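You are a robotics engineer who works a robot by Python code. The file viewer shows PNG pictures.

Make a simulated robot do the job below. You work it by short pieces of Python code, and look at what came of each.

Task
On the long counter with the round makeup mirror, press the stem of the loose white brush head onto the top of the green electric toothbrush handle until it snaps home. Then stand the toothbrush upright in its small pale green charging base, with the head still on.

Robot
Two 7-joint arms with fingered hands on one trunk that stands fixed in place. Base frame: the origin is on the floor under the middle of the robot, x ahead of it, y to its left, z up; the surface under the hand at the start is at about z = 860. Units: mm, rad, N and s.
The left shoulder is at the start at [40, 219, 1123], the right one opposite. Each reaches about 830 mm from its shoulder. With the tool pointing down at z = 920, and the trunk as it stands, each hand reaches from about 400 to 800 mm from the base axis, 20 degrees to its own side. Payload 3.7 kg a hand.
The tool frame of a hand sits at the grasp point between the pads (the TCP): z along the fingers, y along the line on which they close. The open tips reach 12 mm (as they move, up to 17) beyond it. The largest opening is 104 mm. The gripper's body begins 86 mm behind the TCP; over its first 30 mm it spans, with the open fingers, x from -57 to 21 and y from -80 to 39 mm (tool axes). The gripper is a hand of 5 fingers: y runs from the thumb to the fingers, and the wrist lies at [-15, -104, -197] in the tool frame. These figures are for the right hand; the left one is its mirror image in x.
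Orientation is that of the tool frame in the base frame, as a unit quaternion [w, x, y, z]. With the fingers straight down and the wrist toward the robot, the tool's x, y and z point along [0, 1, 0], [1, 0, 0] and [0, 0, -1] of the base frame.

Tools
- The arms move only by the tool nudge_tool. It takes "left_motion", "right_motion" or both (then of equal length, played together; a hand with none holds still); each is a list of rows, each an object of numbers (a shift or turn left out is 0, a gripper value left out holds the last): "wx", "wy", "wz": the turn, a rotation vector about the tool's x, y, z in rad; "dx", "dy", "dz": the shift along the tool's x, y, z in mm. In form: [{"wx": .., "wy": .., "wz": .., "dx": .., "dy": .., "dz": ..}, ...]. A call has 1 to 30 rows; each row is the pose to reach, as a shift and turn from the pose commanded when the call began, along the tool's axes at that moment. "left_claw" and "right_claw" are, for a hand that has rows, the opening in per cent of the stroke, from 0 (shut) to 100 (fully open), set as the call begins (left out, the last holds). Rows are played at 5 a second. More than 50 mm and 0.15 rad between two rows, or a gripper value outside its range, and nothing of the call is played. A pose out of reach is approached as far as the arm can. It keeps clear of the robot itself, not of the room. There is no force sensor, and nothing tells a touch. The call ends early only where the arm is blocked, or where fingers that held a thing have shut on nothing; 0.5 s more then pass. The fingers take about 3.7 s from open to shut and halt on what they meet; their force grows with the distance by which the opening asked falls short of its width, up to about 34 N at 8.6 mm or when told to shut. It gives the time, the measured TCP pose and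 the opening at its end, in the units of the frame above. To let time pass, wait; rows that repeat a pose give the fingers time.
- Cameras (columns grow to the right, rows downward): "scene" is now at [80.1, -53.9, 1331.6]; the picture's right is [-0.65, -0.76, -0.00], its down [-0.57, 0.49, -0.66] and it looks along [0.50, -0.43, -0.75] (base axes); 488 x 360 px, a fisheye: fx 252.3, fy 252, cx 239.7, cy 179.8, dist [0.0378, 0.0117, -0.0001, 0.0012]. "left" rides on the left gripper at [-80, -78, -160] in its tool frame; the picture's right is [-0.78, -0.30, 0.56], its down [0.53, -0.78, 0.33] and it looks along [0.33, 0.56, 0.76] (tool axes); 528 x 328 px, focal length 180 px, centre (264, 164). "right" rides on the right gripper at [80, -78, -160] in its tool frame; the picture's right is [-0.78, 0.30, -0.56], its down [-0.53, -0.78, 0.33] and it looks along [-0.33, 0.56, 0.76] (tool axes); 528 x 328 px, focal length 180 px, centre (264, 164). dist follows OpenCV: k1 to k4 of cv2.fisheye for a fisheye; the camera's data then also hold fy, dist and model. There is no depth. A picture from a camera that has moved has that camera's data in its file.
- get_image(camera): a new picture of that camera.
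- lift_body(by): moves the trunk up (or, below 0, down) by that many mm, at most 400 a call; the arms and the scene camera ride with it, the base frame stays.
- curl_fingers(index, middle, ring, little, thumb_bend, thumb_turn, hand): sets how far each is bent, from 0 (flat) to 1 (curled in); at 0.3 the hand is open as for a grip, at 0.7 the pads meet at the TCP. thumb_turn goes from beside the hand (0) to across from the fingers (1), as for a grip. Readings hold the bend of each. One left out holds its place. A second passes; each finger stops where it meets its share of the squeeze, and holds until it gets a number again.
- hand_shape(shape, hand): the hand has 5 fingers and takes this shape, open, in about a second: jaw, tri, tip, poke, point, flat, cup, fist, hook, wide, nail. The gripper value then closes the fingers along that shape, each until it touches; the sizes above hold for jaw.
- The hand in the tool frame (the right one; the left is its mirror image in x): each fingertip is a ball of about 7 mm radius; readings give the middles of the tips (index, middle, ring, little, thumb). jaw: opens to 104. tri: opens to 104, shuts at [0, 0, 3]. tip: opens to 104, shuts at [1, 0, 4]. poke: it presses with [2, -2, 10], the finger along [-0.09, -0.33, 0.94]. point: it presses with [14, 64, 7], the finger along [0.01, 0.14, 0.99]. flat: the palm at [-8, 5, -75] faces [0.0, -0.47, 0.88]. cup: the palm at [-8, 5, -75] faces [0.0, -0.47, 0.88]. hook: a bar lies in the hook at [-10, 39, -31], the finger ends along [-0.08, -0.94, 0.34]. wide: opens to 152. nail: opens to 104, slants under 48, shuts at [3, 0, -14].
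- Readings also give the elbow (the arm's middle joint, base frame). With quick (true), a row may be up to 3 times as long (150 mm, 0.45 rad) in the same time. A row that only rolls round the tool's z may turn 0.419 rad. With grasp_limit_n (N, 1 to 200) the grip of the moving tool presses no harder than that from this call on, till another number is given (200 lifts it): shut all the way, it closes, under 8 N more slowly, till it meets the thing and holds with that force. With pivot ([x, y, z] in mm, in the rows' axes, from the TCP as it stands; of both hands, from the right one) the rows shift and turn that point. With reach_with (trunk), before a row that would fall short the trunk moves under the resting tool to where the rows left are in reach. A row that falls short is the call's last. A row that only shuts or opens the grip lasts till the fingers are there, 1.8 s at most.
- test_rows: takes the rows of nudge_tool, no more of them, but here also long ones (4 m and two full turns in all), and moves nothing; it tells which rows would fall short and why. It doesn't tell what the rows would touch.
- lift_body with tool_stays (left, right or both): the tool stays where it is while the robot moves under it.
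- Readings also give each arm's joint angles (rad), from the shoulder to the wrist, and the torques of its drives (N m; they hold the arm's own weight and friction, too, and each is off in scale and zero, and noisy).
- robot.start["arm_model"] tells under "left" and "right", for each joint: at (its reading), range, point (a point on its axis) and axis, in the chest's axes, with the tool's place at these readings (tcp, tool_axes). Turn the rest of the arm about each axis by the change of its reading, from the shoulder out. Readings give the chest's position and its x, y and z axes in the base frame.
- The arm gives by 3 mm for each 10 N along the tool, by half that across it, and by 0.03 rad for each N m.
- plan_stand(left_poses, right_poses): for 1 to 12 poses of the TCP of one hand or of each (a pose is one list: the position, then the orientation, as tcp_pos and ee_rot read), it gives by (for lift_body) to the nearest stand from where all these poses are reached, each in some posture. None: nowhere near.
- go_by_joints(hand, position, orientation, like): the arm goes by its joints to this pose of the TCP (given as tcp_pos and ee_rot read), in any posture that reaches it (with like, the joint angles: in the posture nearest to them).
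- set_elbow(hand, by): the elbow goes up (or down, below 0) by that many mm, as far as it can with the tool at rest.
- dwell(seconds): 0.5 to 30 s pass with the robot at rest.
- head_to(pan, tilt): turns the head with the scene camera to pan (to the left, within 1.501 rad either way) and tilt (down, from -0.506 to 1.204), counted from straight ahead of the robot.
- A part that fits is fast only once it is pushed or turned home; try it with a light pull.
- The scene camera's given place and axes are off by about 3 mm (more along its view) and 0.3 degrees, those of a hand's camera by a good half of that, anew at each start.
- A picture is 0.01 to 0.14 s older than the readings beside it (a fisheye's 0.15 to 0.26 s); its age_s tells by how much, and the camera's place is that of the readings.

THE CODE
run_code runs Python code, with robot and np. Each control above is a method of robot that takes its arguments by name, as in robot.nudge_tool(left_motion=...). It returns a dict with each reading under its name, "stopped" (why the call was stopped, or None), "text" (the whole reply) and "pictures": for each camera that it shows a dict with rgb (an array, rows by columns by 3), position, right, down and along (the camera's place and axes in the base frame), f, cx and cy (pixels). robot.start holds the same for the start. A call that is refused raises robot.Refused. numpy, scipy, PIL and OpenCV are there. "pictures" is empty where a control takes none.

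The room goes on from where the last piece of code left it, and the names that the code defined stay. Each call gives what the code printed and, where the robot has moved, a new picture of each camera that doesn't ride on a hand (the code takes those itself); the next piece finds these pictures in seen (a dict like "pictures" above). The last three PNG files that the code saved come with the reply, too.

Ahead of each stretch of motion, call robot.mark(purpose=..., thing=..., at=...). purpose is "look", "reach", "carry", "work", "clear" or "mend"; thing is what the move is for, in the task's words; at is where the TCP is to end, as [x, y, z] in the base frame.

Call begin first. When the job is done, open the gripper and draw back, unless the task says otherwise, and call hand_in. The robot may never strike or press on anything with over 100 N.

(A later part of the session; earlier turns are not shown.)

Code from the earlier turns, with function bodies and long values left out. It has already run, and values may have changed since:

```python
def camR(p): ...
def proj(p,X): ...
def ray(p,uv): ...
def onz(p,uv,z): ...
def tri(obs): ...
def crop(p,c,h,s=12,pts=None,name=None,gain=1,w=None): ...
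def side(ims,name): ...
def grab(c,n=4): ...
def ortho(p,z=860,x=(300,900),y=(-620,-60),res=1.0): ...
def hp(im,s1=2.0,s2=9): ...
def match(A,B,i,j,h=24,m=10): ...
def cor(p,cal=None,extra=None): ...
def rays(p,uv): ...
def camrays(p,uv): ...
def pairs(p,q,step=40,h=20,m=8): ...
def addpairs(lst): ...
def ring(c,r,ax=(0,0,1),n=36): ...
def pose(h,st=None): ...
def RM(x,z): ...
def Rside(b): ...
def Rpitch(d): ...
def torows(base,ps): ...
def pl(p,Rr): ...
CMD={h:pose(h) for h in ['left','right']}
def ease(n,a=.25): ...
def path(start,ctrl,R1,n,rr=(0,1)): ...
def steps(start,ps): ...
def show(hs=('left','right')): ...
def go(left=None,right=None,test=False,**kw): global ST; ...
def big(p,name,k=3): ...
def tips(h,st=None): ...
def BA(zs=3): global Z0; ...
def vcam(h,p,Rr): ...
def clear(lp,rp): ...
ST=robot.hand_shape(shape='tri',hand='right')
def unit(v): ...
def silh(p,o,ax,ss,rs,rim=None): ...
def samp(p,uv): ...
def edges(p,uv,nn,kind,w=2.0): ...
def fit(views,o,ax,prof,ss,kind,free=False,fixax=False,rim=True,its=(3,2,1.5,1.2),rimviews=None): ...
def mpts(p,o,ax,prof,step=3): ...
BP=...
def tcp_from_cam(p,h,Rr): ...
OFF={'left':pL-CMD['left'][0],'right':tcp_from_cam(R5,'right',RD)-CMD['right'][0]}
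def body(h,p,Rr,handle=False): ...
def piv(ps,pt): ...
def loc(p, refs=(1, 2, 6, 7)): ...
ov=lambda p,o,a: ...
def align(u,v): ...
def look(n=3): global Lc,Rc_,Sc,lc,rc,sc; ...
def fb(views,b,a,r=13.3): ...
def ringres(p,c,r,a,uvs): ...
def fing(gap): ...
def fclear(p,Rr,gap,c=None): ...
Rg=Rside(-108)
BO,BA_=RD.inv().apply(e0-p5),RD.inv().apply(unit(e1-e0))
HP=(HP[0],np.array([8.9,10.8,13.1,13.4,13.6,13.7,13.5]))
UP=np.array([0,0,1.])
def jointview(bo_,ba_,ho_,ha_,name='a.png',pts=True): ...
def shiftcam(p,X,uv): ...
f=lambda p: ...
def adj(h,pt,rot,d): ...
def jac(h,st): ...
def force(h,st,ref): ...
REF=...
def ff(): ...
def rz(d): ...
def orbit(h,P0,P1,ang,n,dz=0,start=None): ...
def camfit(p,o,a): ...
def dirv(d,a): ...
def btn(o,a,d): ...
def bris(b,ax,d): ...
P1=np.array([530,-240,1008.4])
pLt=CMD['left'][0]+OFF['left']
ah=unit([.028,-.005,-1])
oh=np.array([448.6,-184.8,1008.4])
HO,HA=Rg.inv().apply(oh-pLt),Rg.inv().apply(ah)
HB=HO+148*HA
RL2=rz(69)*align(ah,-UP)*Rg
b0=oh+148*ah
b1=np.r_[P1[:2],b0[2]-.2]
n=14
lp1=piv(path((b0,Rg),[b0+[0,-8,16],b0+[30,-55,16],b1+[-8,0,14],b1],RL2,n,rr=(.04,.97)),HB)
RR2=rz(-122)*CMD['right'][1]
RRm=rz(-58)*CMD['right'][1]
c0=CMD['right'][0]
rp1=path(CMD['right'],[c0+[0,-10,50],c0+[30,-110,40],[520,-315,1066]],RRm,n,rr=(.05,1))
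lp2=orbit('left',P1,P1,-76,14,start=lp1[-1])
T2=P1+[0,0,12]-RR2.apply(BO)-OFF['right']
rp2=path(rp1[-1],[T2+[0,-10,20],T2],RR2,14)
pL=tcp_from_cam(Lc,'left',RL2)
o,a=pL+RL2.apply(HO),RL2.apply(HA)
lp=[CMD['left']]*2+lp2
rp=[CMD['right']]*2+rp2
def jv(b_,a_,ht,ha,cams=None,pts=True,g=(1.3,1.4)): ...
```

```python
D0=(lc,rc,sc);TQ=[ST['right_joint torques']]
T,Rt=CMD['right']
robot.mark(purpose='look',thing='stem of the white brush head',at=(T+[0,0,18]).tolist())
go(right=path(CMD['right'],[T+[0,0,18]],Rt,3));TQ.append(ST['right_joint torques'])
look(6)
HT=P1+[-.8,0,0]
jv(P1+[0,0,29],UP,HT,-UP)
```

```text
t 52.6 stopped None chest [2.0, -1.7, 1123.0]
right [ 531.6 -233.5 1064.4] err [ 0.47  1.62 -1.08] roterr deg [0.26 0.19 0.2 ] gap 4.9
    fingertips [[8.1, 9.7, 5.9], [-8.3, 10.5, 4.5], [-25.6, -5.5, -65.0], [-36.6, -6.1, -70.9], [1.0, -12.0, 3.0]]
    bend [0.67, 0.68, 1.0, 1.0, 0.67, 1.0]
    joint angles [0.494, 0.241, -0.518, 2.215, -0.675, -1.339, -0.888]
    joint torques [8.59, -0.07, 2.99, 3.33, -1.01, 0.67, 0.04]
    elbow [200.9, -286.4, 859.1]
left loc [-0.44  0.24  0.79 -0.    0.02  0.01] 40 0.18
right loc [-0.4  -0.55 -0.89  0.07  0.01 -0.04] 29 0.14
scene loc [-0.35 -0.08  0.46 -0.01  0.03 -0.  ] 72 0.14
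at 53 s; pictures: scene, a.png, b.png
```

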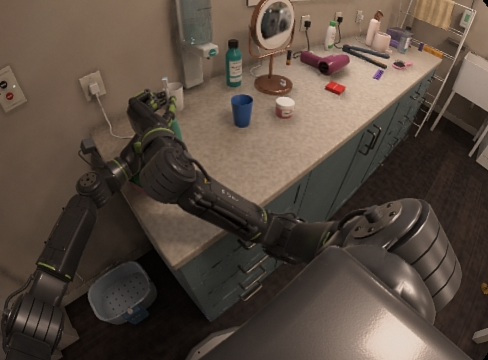

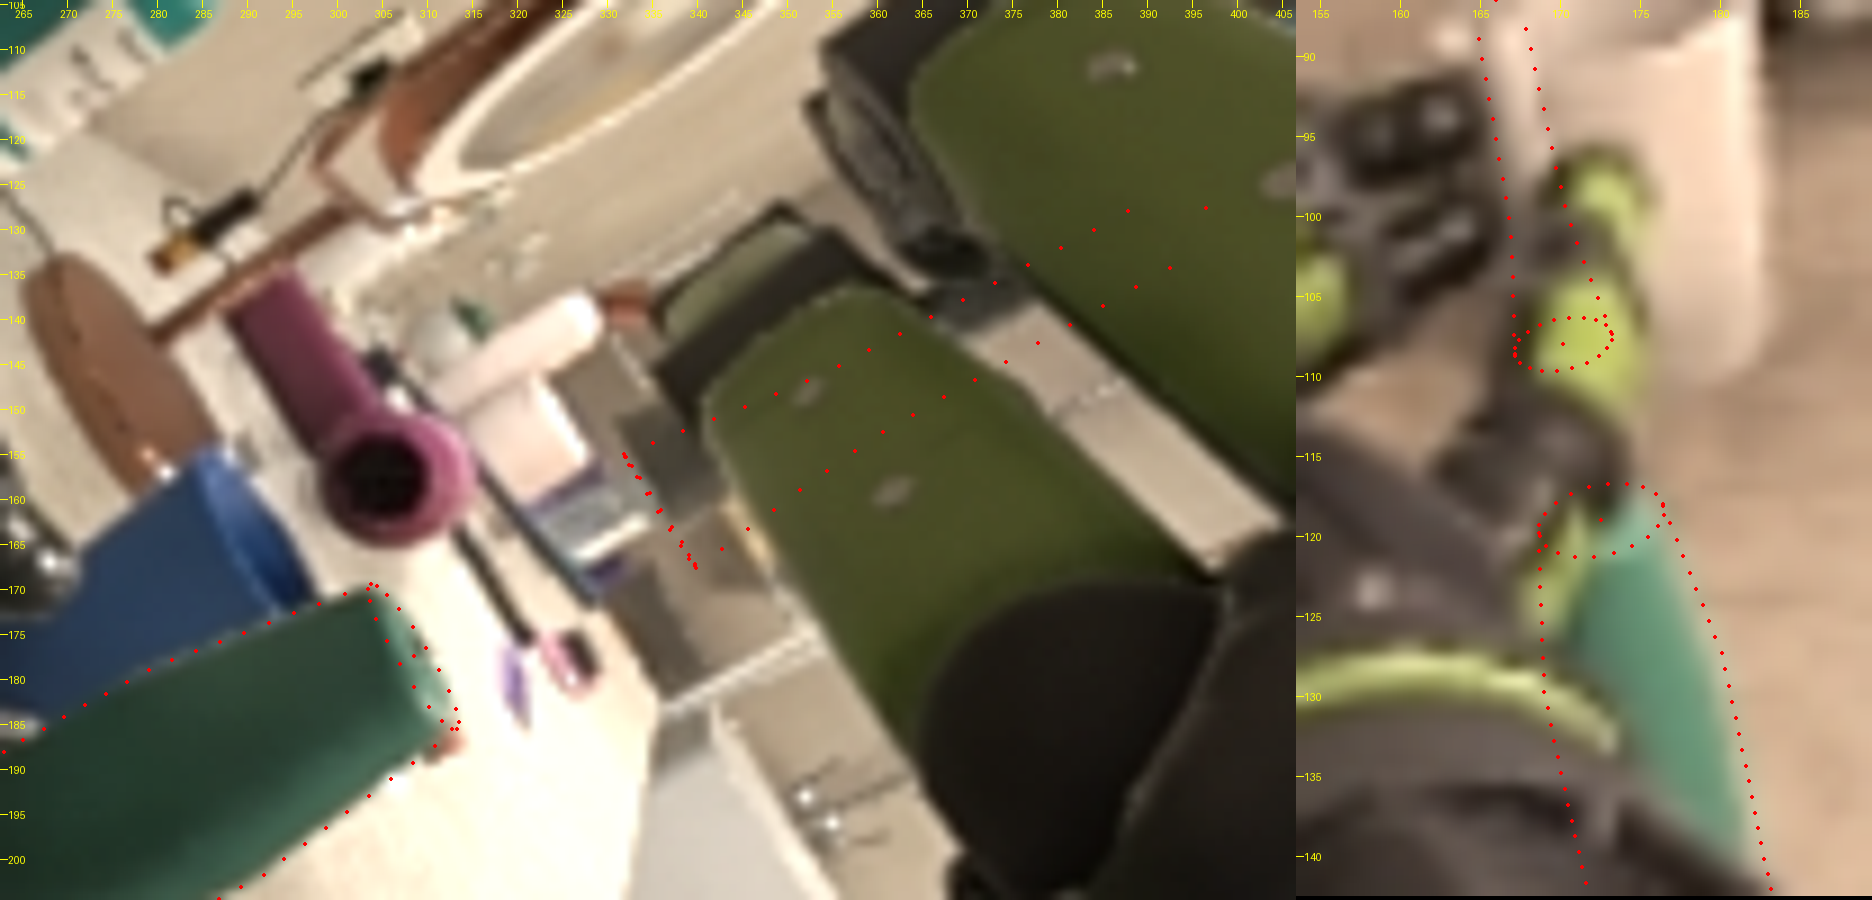

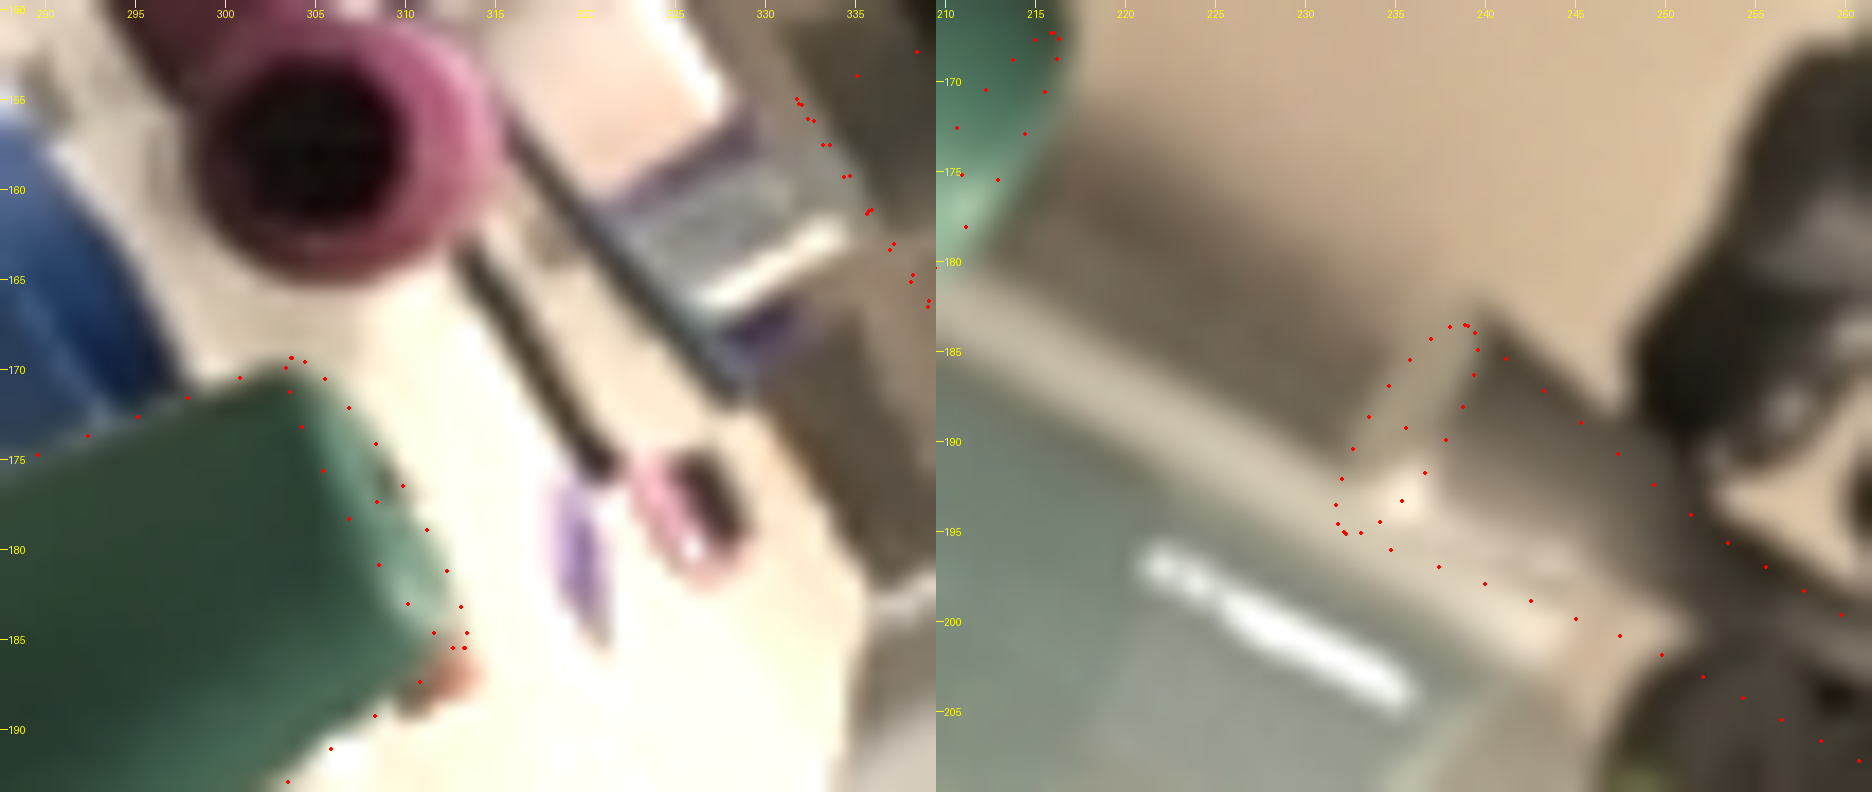

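```python
D1=(lc,rc,sc)
side([crop(lc,(338,155),16,26,gain=2.2),crop(lc,(410,112),26,16,gain=2.2,w=30)],'a.png')
side([crop(D0[0],(386,126),22,18,gain=2.2,w=26),crop(rc,(213,175),16,24,gain=1.5)],'b.png')
side([crop(sc,(166,88),16,26,gain=1.5),crop(rc,(250,194),20,20,gain=1.6,w=26)],'c.png')
```

```text
at 53 s; pictures: a.png, b.png, c.png
```

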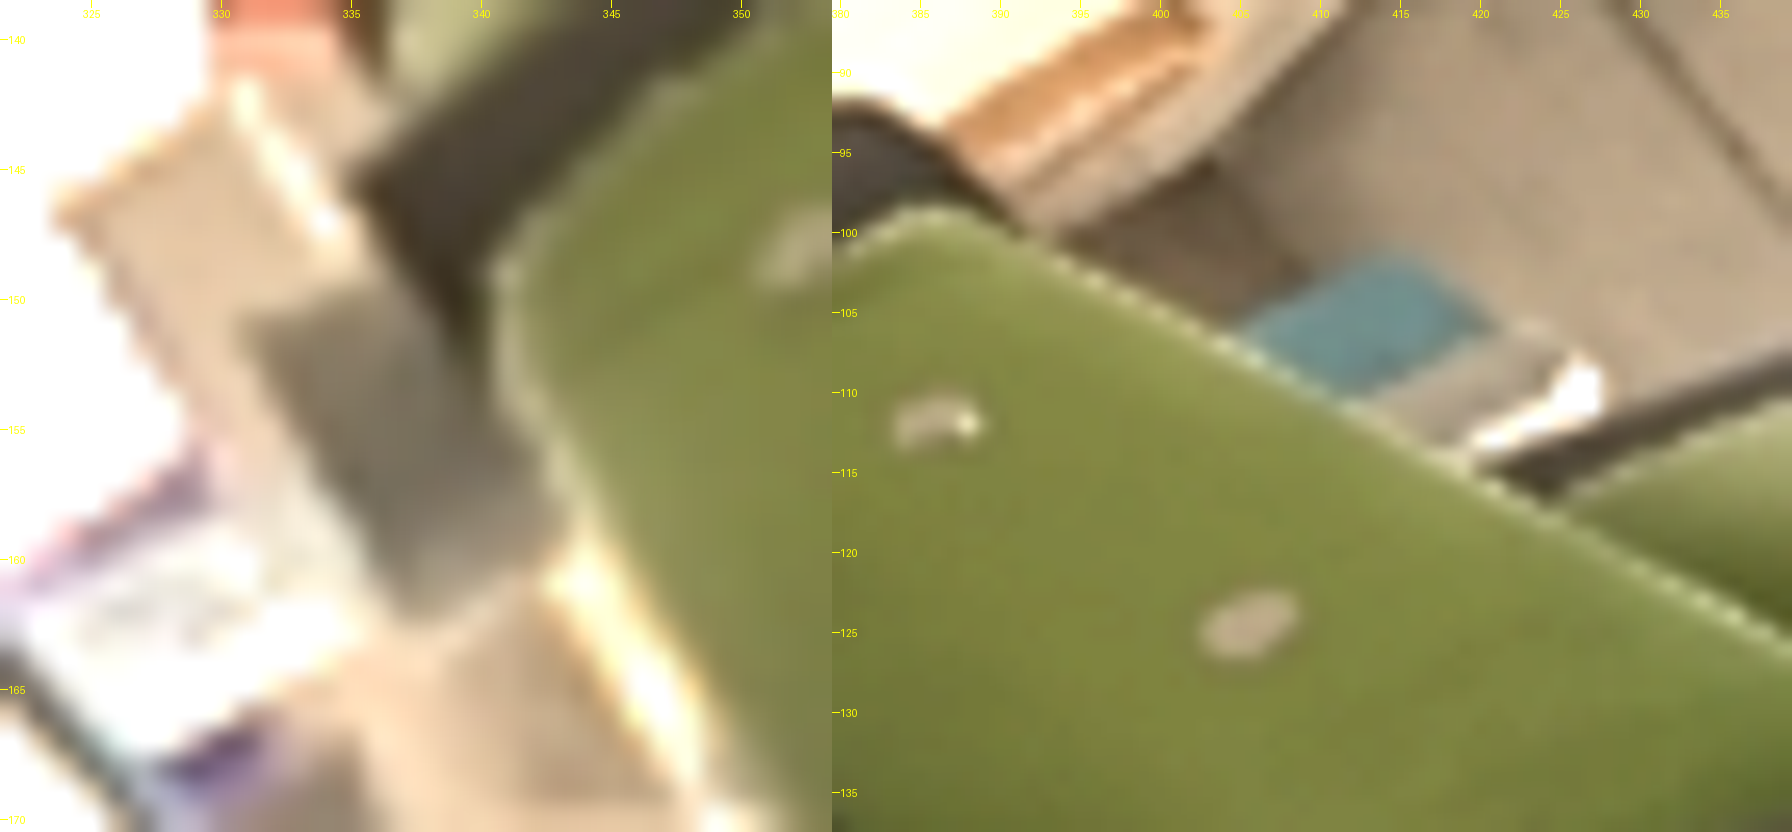

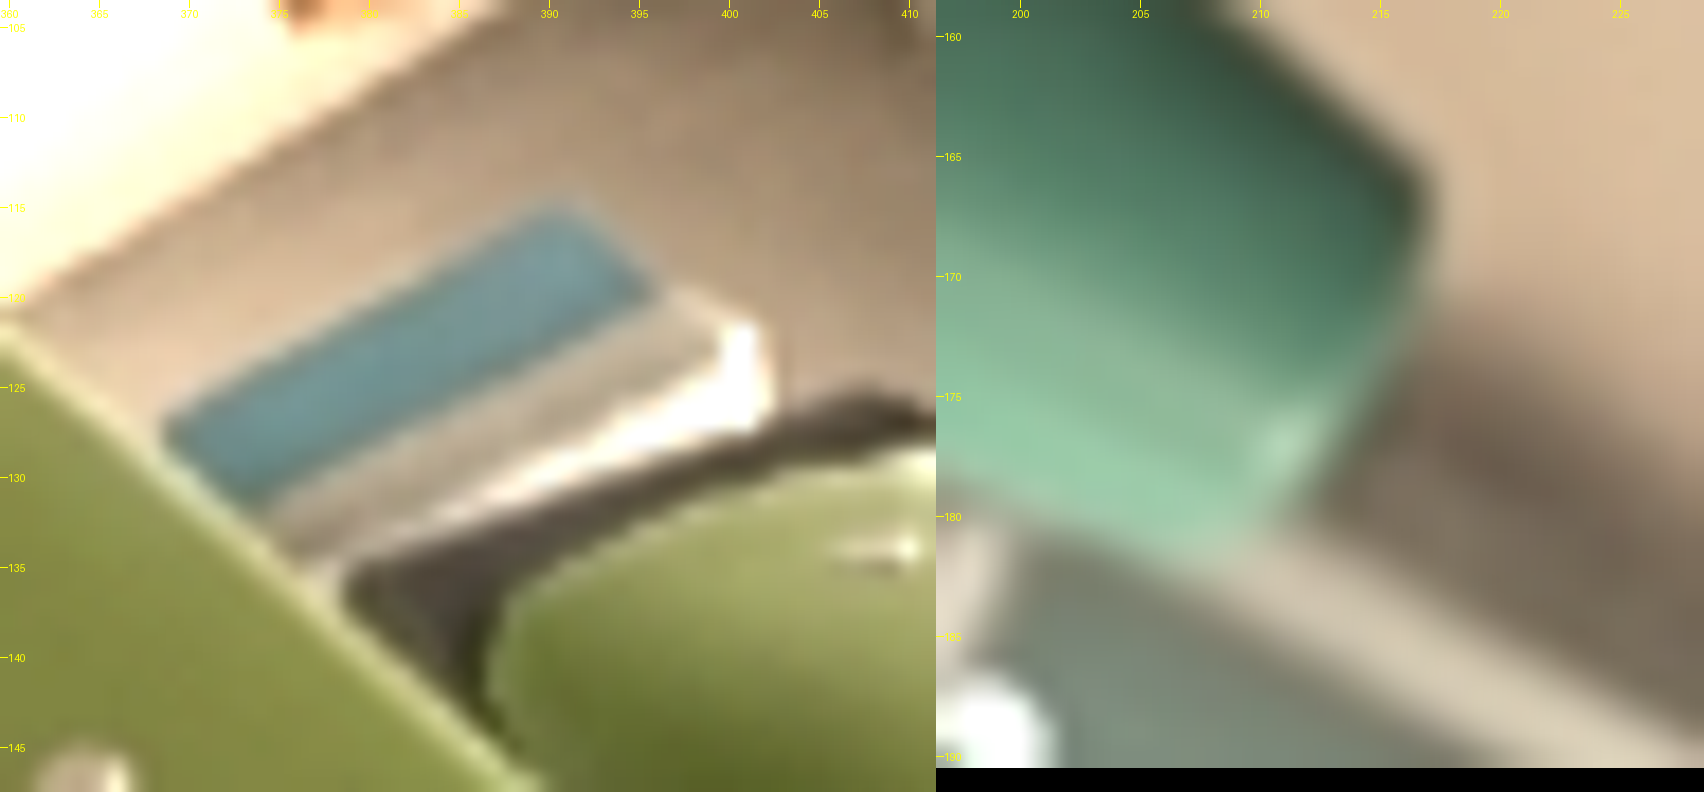

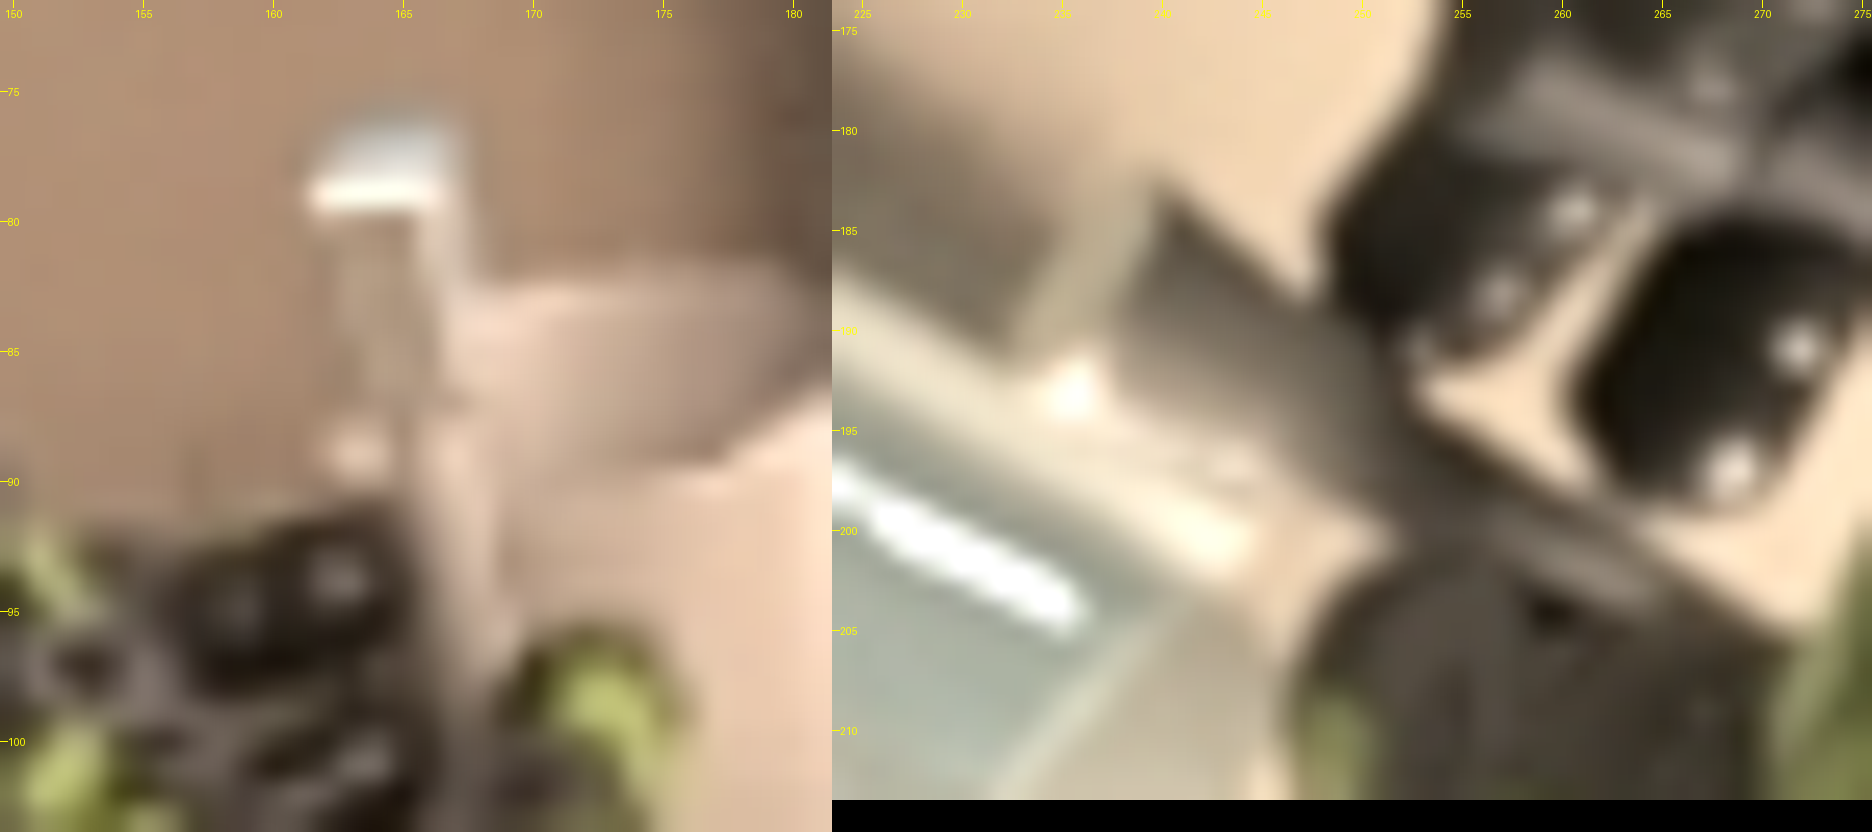

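```python
l_,r_,s_=D1
HT,e=tri([(l_,(307.9,177.3)),(r_,(211.6,174.2))]);print(HT,e)
l_=shiftcam(l_,HT,(307.9,177.3));r_=shiftcam(r_,HT,(211.6,174.2))
l0=shiftcam(D0[0],HT,(307.8,177.3));r0=shiftcam(D0[1],HT,(227.4,182.8))
E,e=tri([(l_,(334.0,156.85)),(r_,(236.0,188.1))]);print('stem',E-HT,e)
K,e=tri([(l_,(424.8,108.5)),(s_,(164.2+.4,78.7))]);print('tip',K-HT,e,np.linalg.norm(K-E),unit(K-E))
ax=unit(K-E)
pR=tcp_from_cam(Rc_,'right',Rt);print('in hand',Rt.inv().apply(E-pR),Rt.inv().apply(ax),'before',BO,BA_)
def bris(b,ax,d):
    e=dirv(d,ax);w=np.cross(ax,e);return np.array([b+ax*s+e*f_+w*k for s in (54.5,63,72.5) for f_ in (1.7,8.7) for k in (-4.2,4.2)]+[b+ax*74+e*f_+w*k for f_ in (-1.7,1.7) for k in (-5.3,5.3)])
f=lambda p,E:np.vstack([mpts(p,E,ax,BP),bris(E,ax,-37),mpts(p,HT,-UP,HP)])
side([crop(l0,(386,126),22,18,f(l0,E-18*UP),gain=2,w=26),crop(r_,(244,190),22,16,f(r_,E),gain=1.5,w=32)],'a.png')
side([crop(l_,(325,165),24,16,f(l_,E),gain=1.6),crop(s_,(169,100),28,14,f(s_,E),gain=1.5,w=14),crop(r_,(205,170),22,14,f(r_,E),gain=1.5)],'b.png')
```

```text
[ 529.5  -238.8  1008.27] [array([ 0.08, -0.01]), array([-0.05, -0.06])]
shift [-0.02 -0.01  0.07]
shift [ 0.02  0.01 -0.07]
shift [ 0.06 -0.04  0.2 ]
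shift [-0.08 -0.55 -0.74]
stem [ 4.69 -2.25 30.04] [array([ 0.15, -0.02]), array([-0.09, -0.08])]
tip [  1.52  -0.51 101.93] [array([-1.98,  2.92]), array([-0.73, -0.84])] 71.98043535875136 [-0.04  0.02  1.  ]
in hand [27.46 -1.71  6.56] [-1. -0.  0.] before [27.21 -4.76  3.75] [-0.99  0.1   0.01]
at 53 s; pictures: a.png, b.png
```

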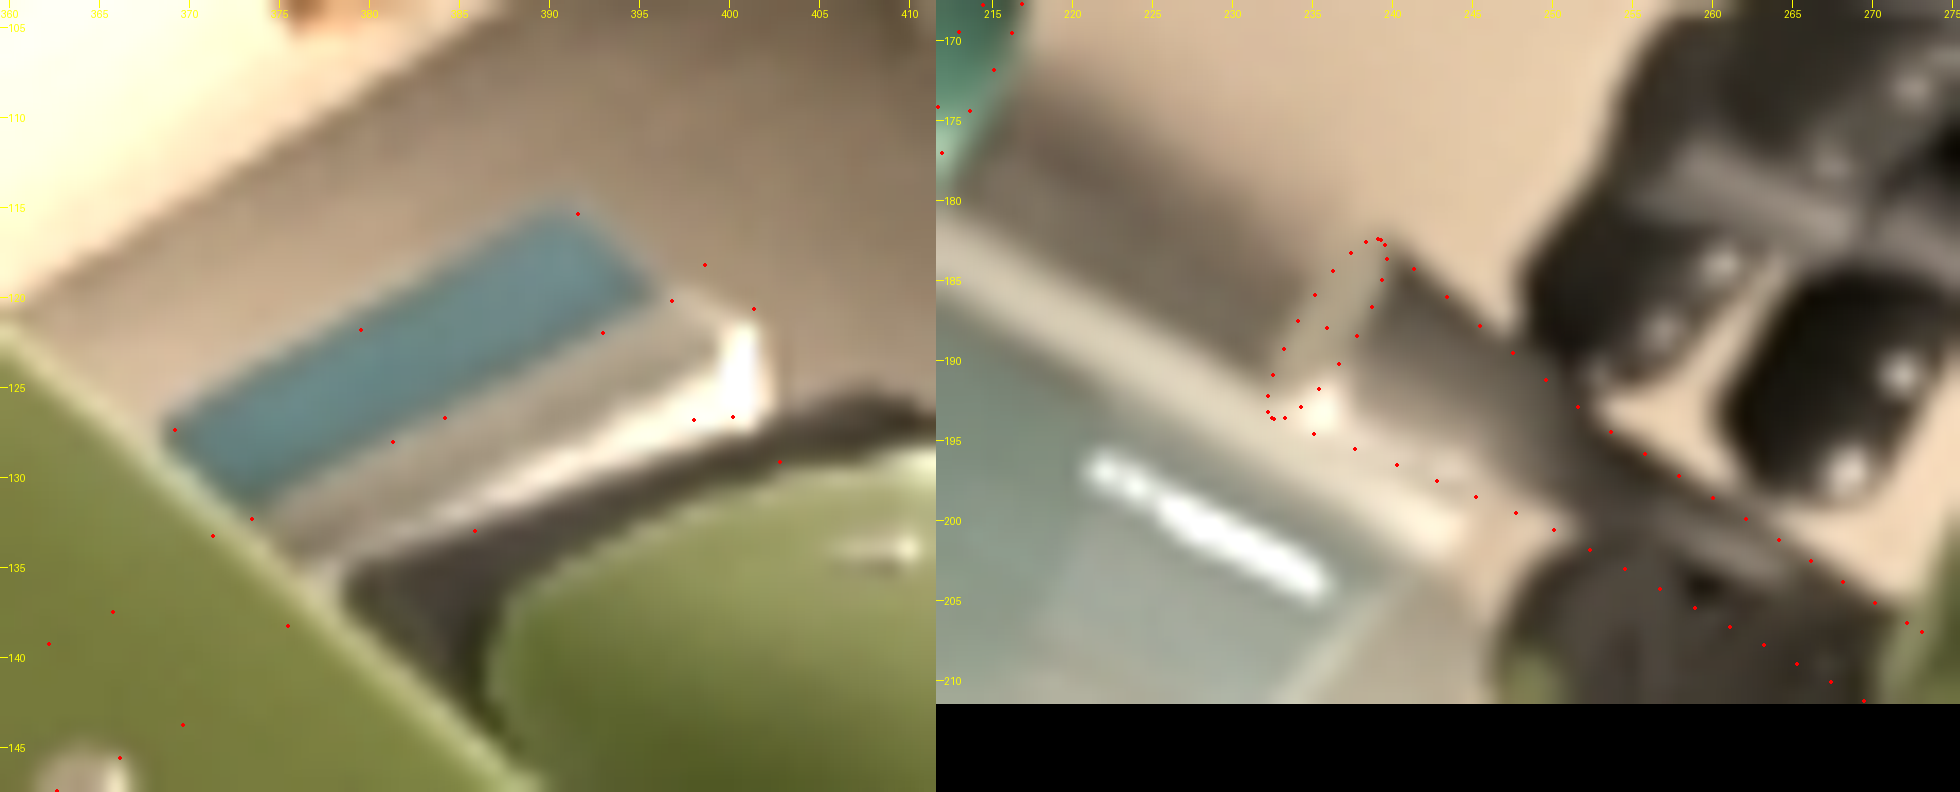

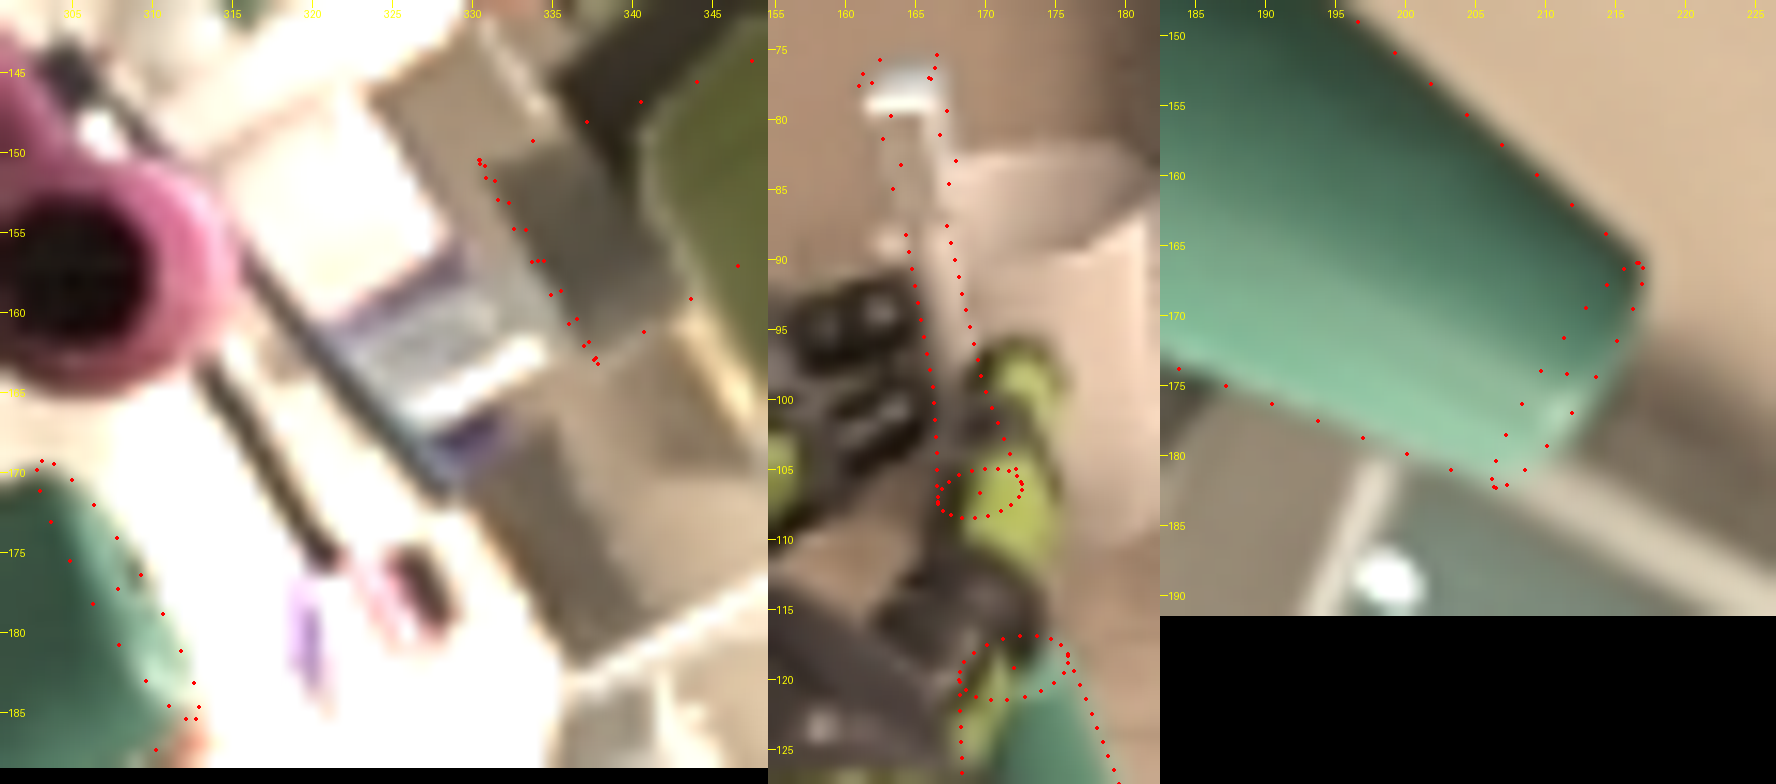

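```python
BO=Rt.inv().apply(E-pR)
robot.mark(purpose='work',thing='white brush head onto the handle',at=(HT+[-3,6,22]).tolist())
T,Rt=adj('right',BO,align([-.034,.03,1],UP),[-4.7,2.25,-26])
go(right=path(CMD['right'],[T+[0,0,10],T],Rt,5));TQ.append(ST['right_joint torques'])
look(5)
l_=shiftcam(lc,HT,(307.9,177.3))
ax=UP;f=lambda p,E:np.vstack([mpts(p,E,ax,BP),bris(E,ax,-37),mpts(p,HT,-UP,HP)])
side([crop(l_,(345,152),42,10,f(l_,HT+4*UP),gain=1.8,w=56),crop(sc,(170,108),28,14,f(sc,HT+4*UP),gain=1.5,w=14)],'a.png')
side([crop(rc,(240,188),20,22,f(rc,HT+4*UP),gain=1.5,w=22),crop(rc,(238,187),18,24,gain=1.5)],'b.png')
```

```text
t 54.1 stopped None chest [2.0, -1.6, 1123.0]
right [ 528.3 -233.3 1039.9] err [0.94 0.39 0.11] roterr deg [-0.2   0.42 -0.19] gap 6.0
    fingertips [[8.8, 10.5, 3.9], [-9.3, 10.7, 3.5], [-25.6, -5.5, -65.0], [-36.6, -6.1, -70.9], [0.1, -12.2, 3.3]]
    bend [0.67, 0.67, 1.0, 1.0, 0.67, 1.0]
    joint angles [0.445, 0.236, -0.524, 2.208, -0.695, -1.339, -0.859]
    joint torques [8.13, 0.07, 3.42, 3.29, -0.94, 0.79, 0.16]
    elbow [189.9, -281.4, 850.0]
left loc [-0.63  0.24  0.72 -0.    0.05  0.02] 44 0.2
right loc [ 0.2  -0.08 -0.12  0.04 -0.02  0.03] 15 0.18
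scene loc [-0.12 -0.02  0.34 -0.01  0.01  0.  ] 73 0.13
shift [-0.03 -0.04  0.22]
at 54 s; pictures: scene, a.png, b.png
```

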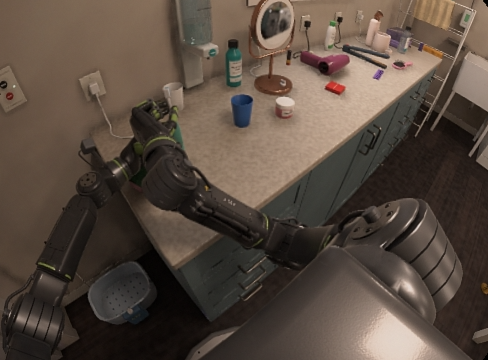

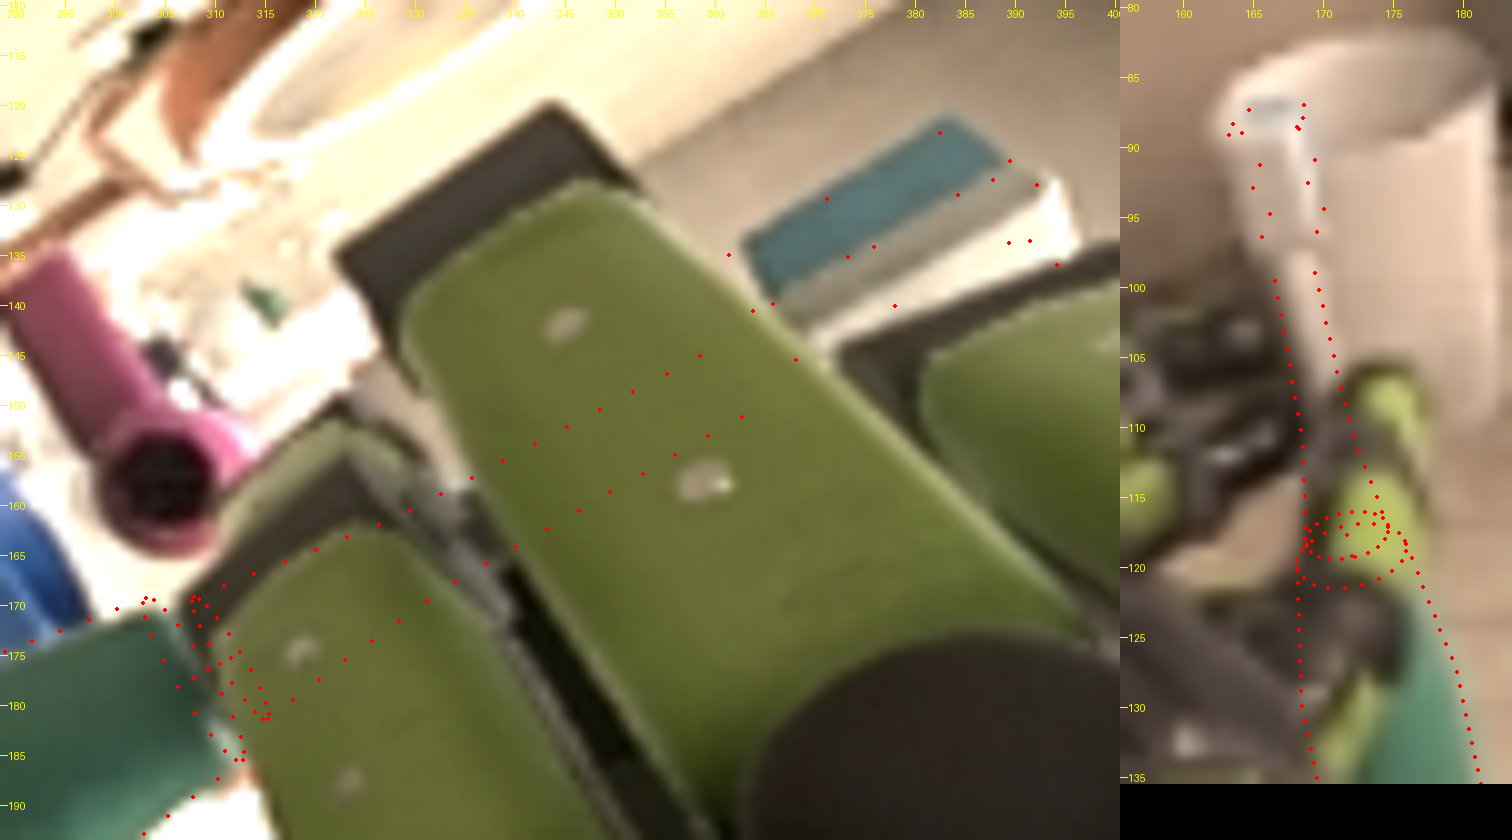

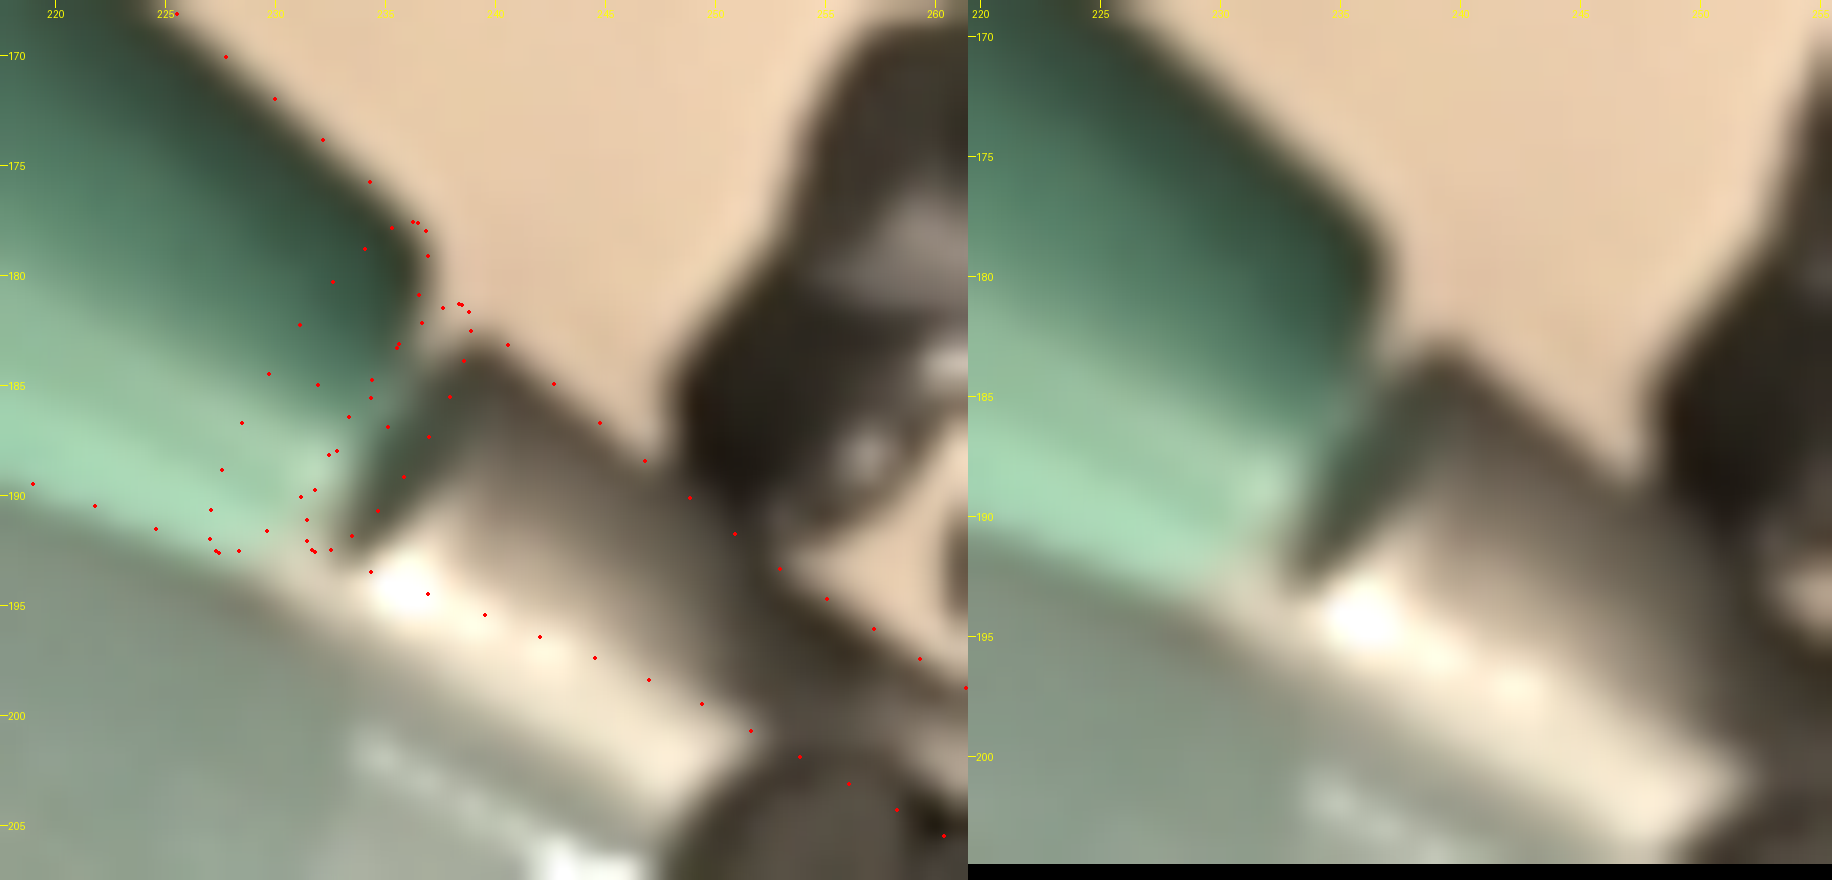

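```python
REF['right']=np.mean(TQ,0)
E0=(lc,rc,sc)
T,Rt=CMD['right']
go(right=[(T+[0,.75,-z],Rt) for z in (1.5,3.2,4.8,6.2,7.6,9,10.4)])
ff();look(5)
def v2(g=0):
    l_=lc
    side([crop(l_,(345,152),42,10,f(l_,HT+g*UP),gain=1.8,w=56),crop(sc,(170,108),28,14,f(sc,HT+g*UP),gain=1.5,w=14)],'a.png')
    side([crop(rc,(240,188),20,22,f(rc,HT+g*UP),gain=1.5,w=22),crop(rc,(238,187),18,24,gain=1.5)],'b.png')
v2()
```

```text
t 55.7 stopped None chest [0.2, -1.1, 1122.3]
right [ 526.7 -231.6 1036.4] err [-0.66  1.34  7.01] roterr deg [-0.37 -0.41 -0.12] gap 6.0
    fingertips [[8.8, 10.5, 3.9], [-8.9, 9.7, 3.7], [-25.6, -5.5, -65.0], [-36.6, -6.1, -70.9], [-1.4, -13.1, 2.8]]
    bend [0.67, 0.68, 1.0, 1.0, 0.67, 1.0]
    joint angles [0.424, 0.239, -0.529, 2.201, -0.719, -1.312, -0.833]
    joint torques [3.12, 0.42, 1.32, 0.61, 1.3, -1.03, 0.63]
    elbow [185.5, -285.8, 849.1]
F right [ -0.53   1.85 -11.69] F left [-5.98  0.1   2.32] gaps 58.3 6.0 [[-9.4, 35.0, 3.7], [8.9, 37.3, 4.0], [25.2, -6.7, -56.6], [37.3, -8.2, -61.6], [0.0, -36.4, 3.5]]
left loc [ 0.53 -0.29  1.36 -0.09 -0.01  0.03] 40 0.16
right loc [ 0.18 -0.03  0.18  0.09 -0.02 -0.  ] 13 0.16
scene loc [-0.46 -0.01  0.42 -0.01  0.03 -0.01] 80 0.15
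at 56 s; pictures: scene, a.png, b.png
```

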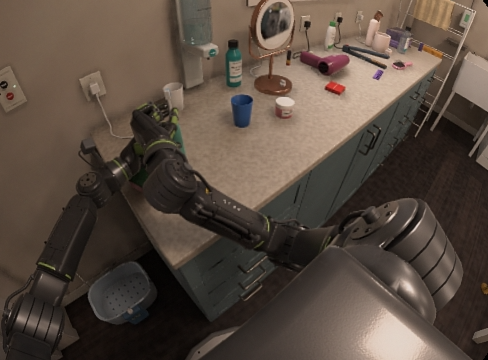

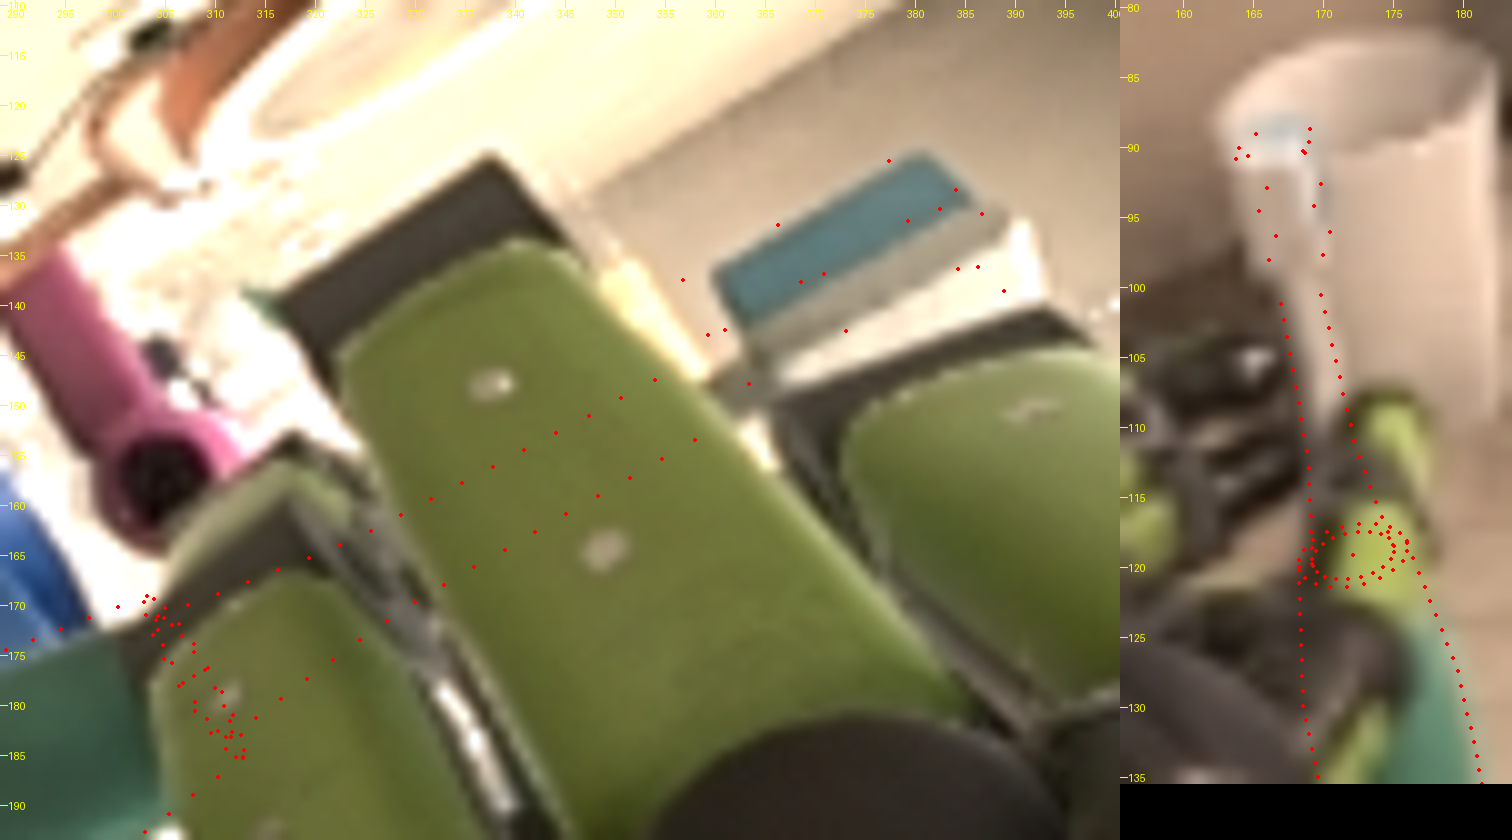

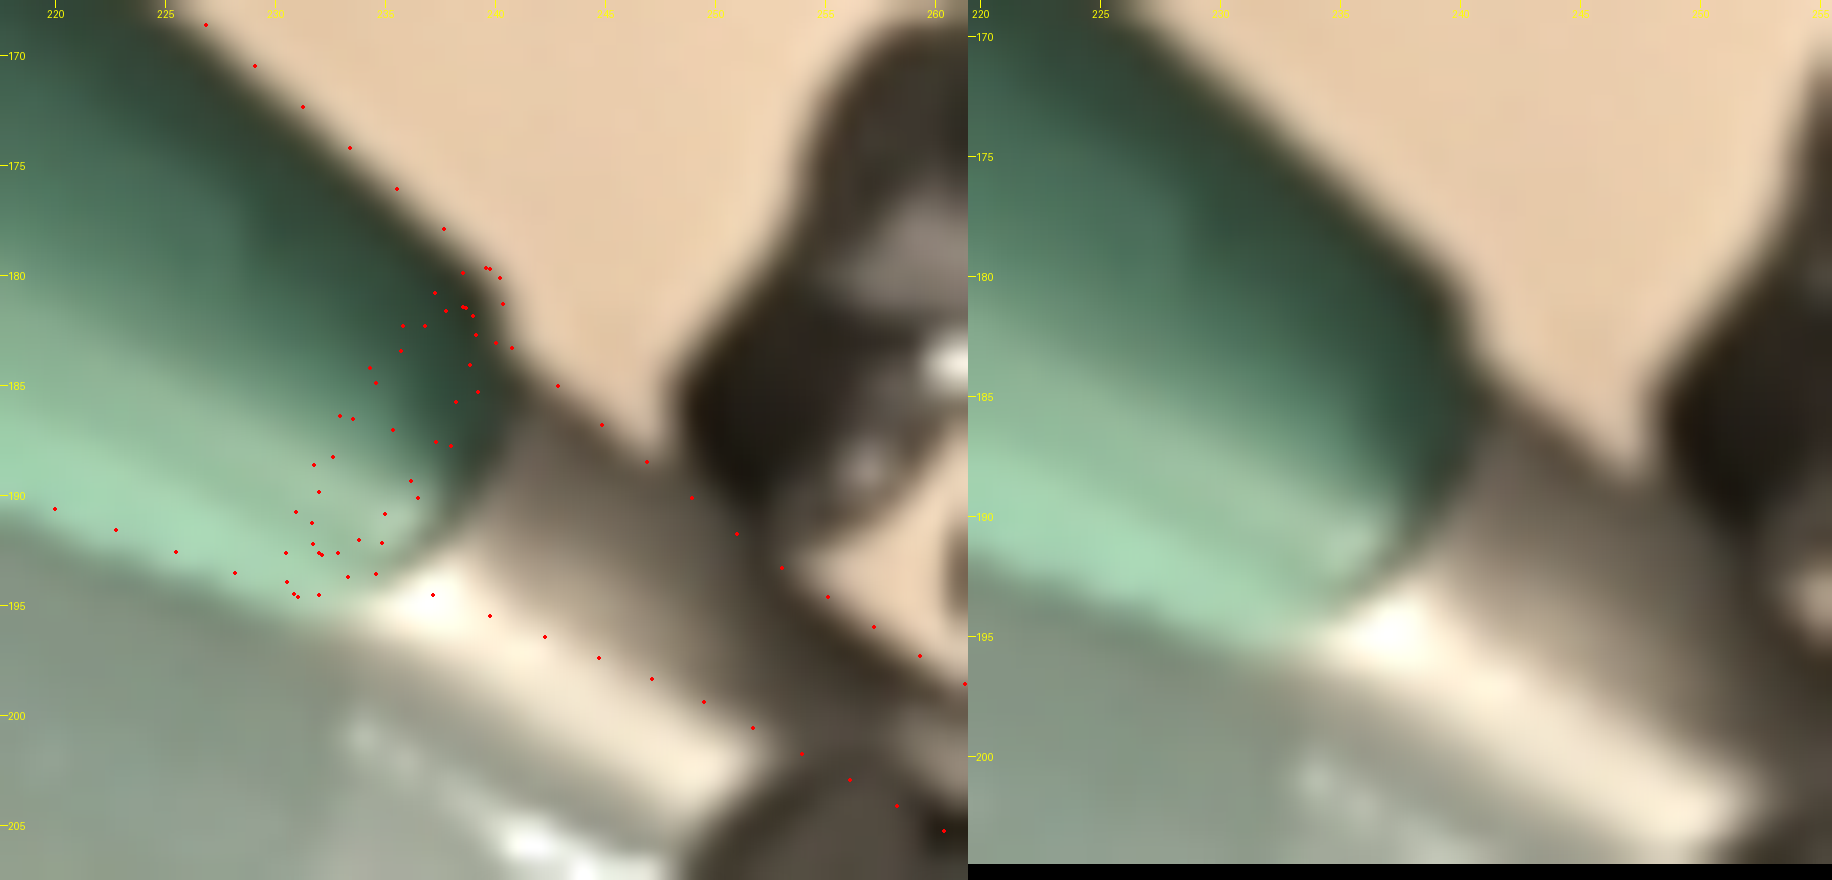

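```python
E1=(lc,rc,sc)
T,Rt=CMD['right']
go(right=[(T+np.array([.9,-.6,-6])*k,Rt) for k in (.25,.5,.75,1)])
ff();look(5);v2()
```

```text
t 56.9 stopped None chest [0.1, 1.3, 1123.2]
right [ 527.1 -230.8 1032.3] err [-1.16  2.74  8.91] roterr deg [-0.41 -0.84 -0.16] gap 6.3
    fingertips [[8.0, 8.4, 4.1], [-8.9, 9.7, 3.7], [-25.6, -5.5, -65.0], [-36.6, -6.1, -70.9], [-3.6, -13.2, 3.3]]
    bend [0.68, 0.68, 1.0, 1.0, 0.67, 1.0]
    joint angles [0.415, 0.243, -0.531, 2.194, -0.731, -1.297, -0.819]
    joint torques [0.61, 0.37, 0.42, -0.58, 2.58, -1.97, 0.86]
    elbow [179.2, -285.9, 846.8]
F right [ -1.71   3.22 -17.8 ] F left [-5.83 -0.16  2.39] gaps 58.3 6.3 [[-9.4, 35.0, 3.7], [8.9, 37.3, 4.0], [25.2, -6.7, -56.6], [37.3, -8.2, -61.6], [0.0, -36.4, 3.5]]
left loc [ 0.75 -0.24  1.34 -0.08 -0.03  0.02] 42 0.19
right loc [ 0.08 -0.   -0.87  0.02  0.03 -0.01] 11 0.21
scene loc [ 0.04  0.08  0.32 -0.   -0.   -0.03] 79 0.16
at 57 s; pictures: scene, a.png, b.png
```

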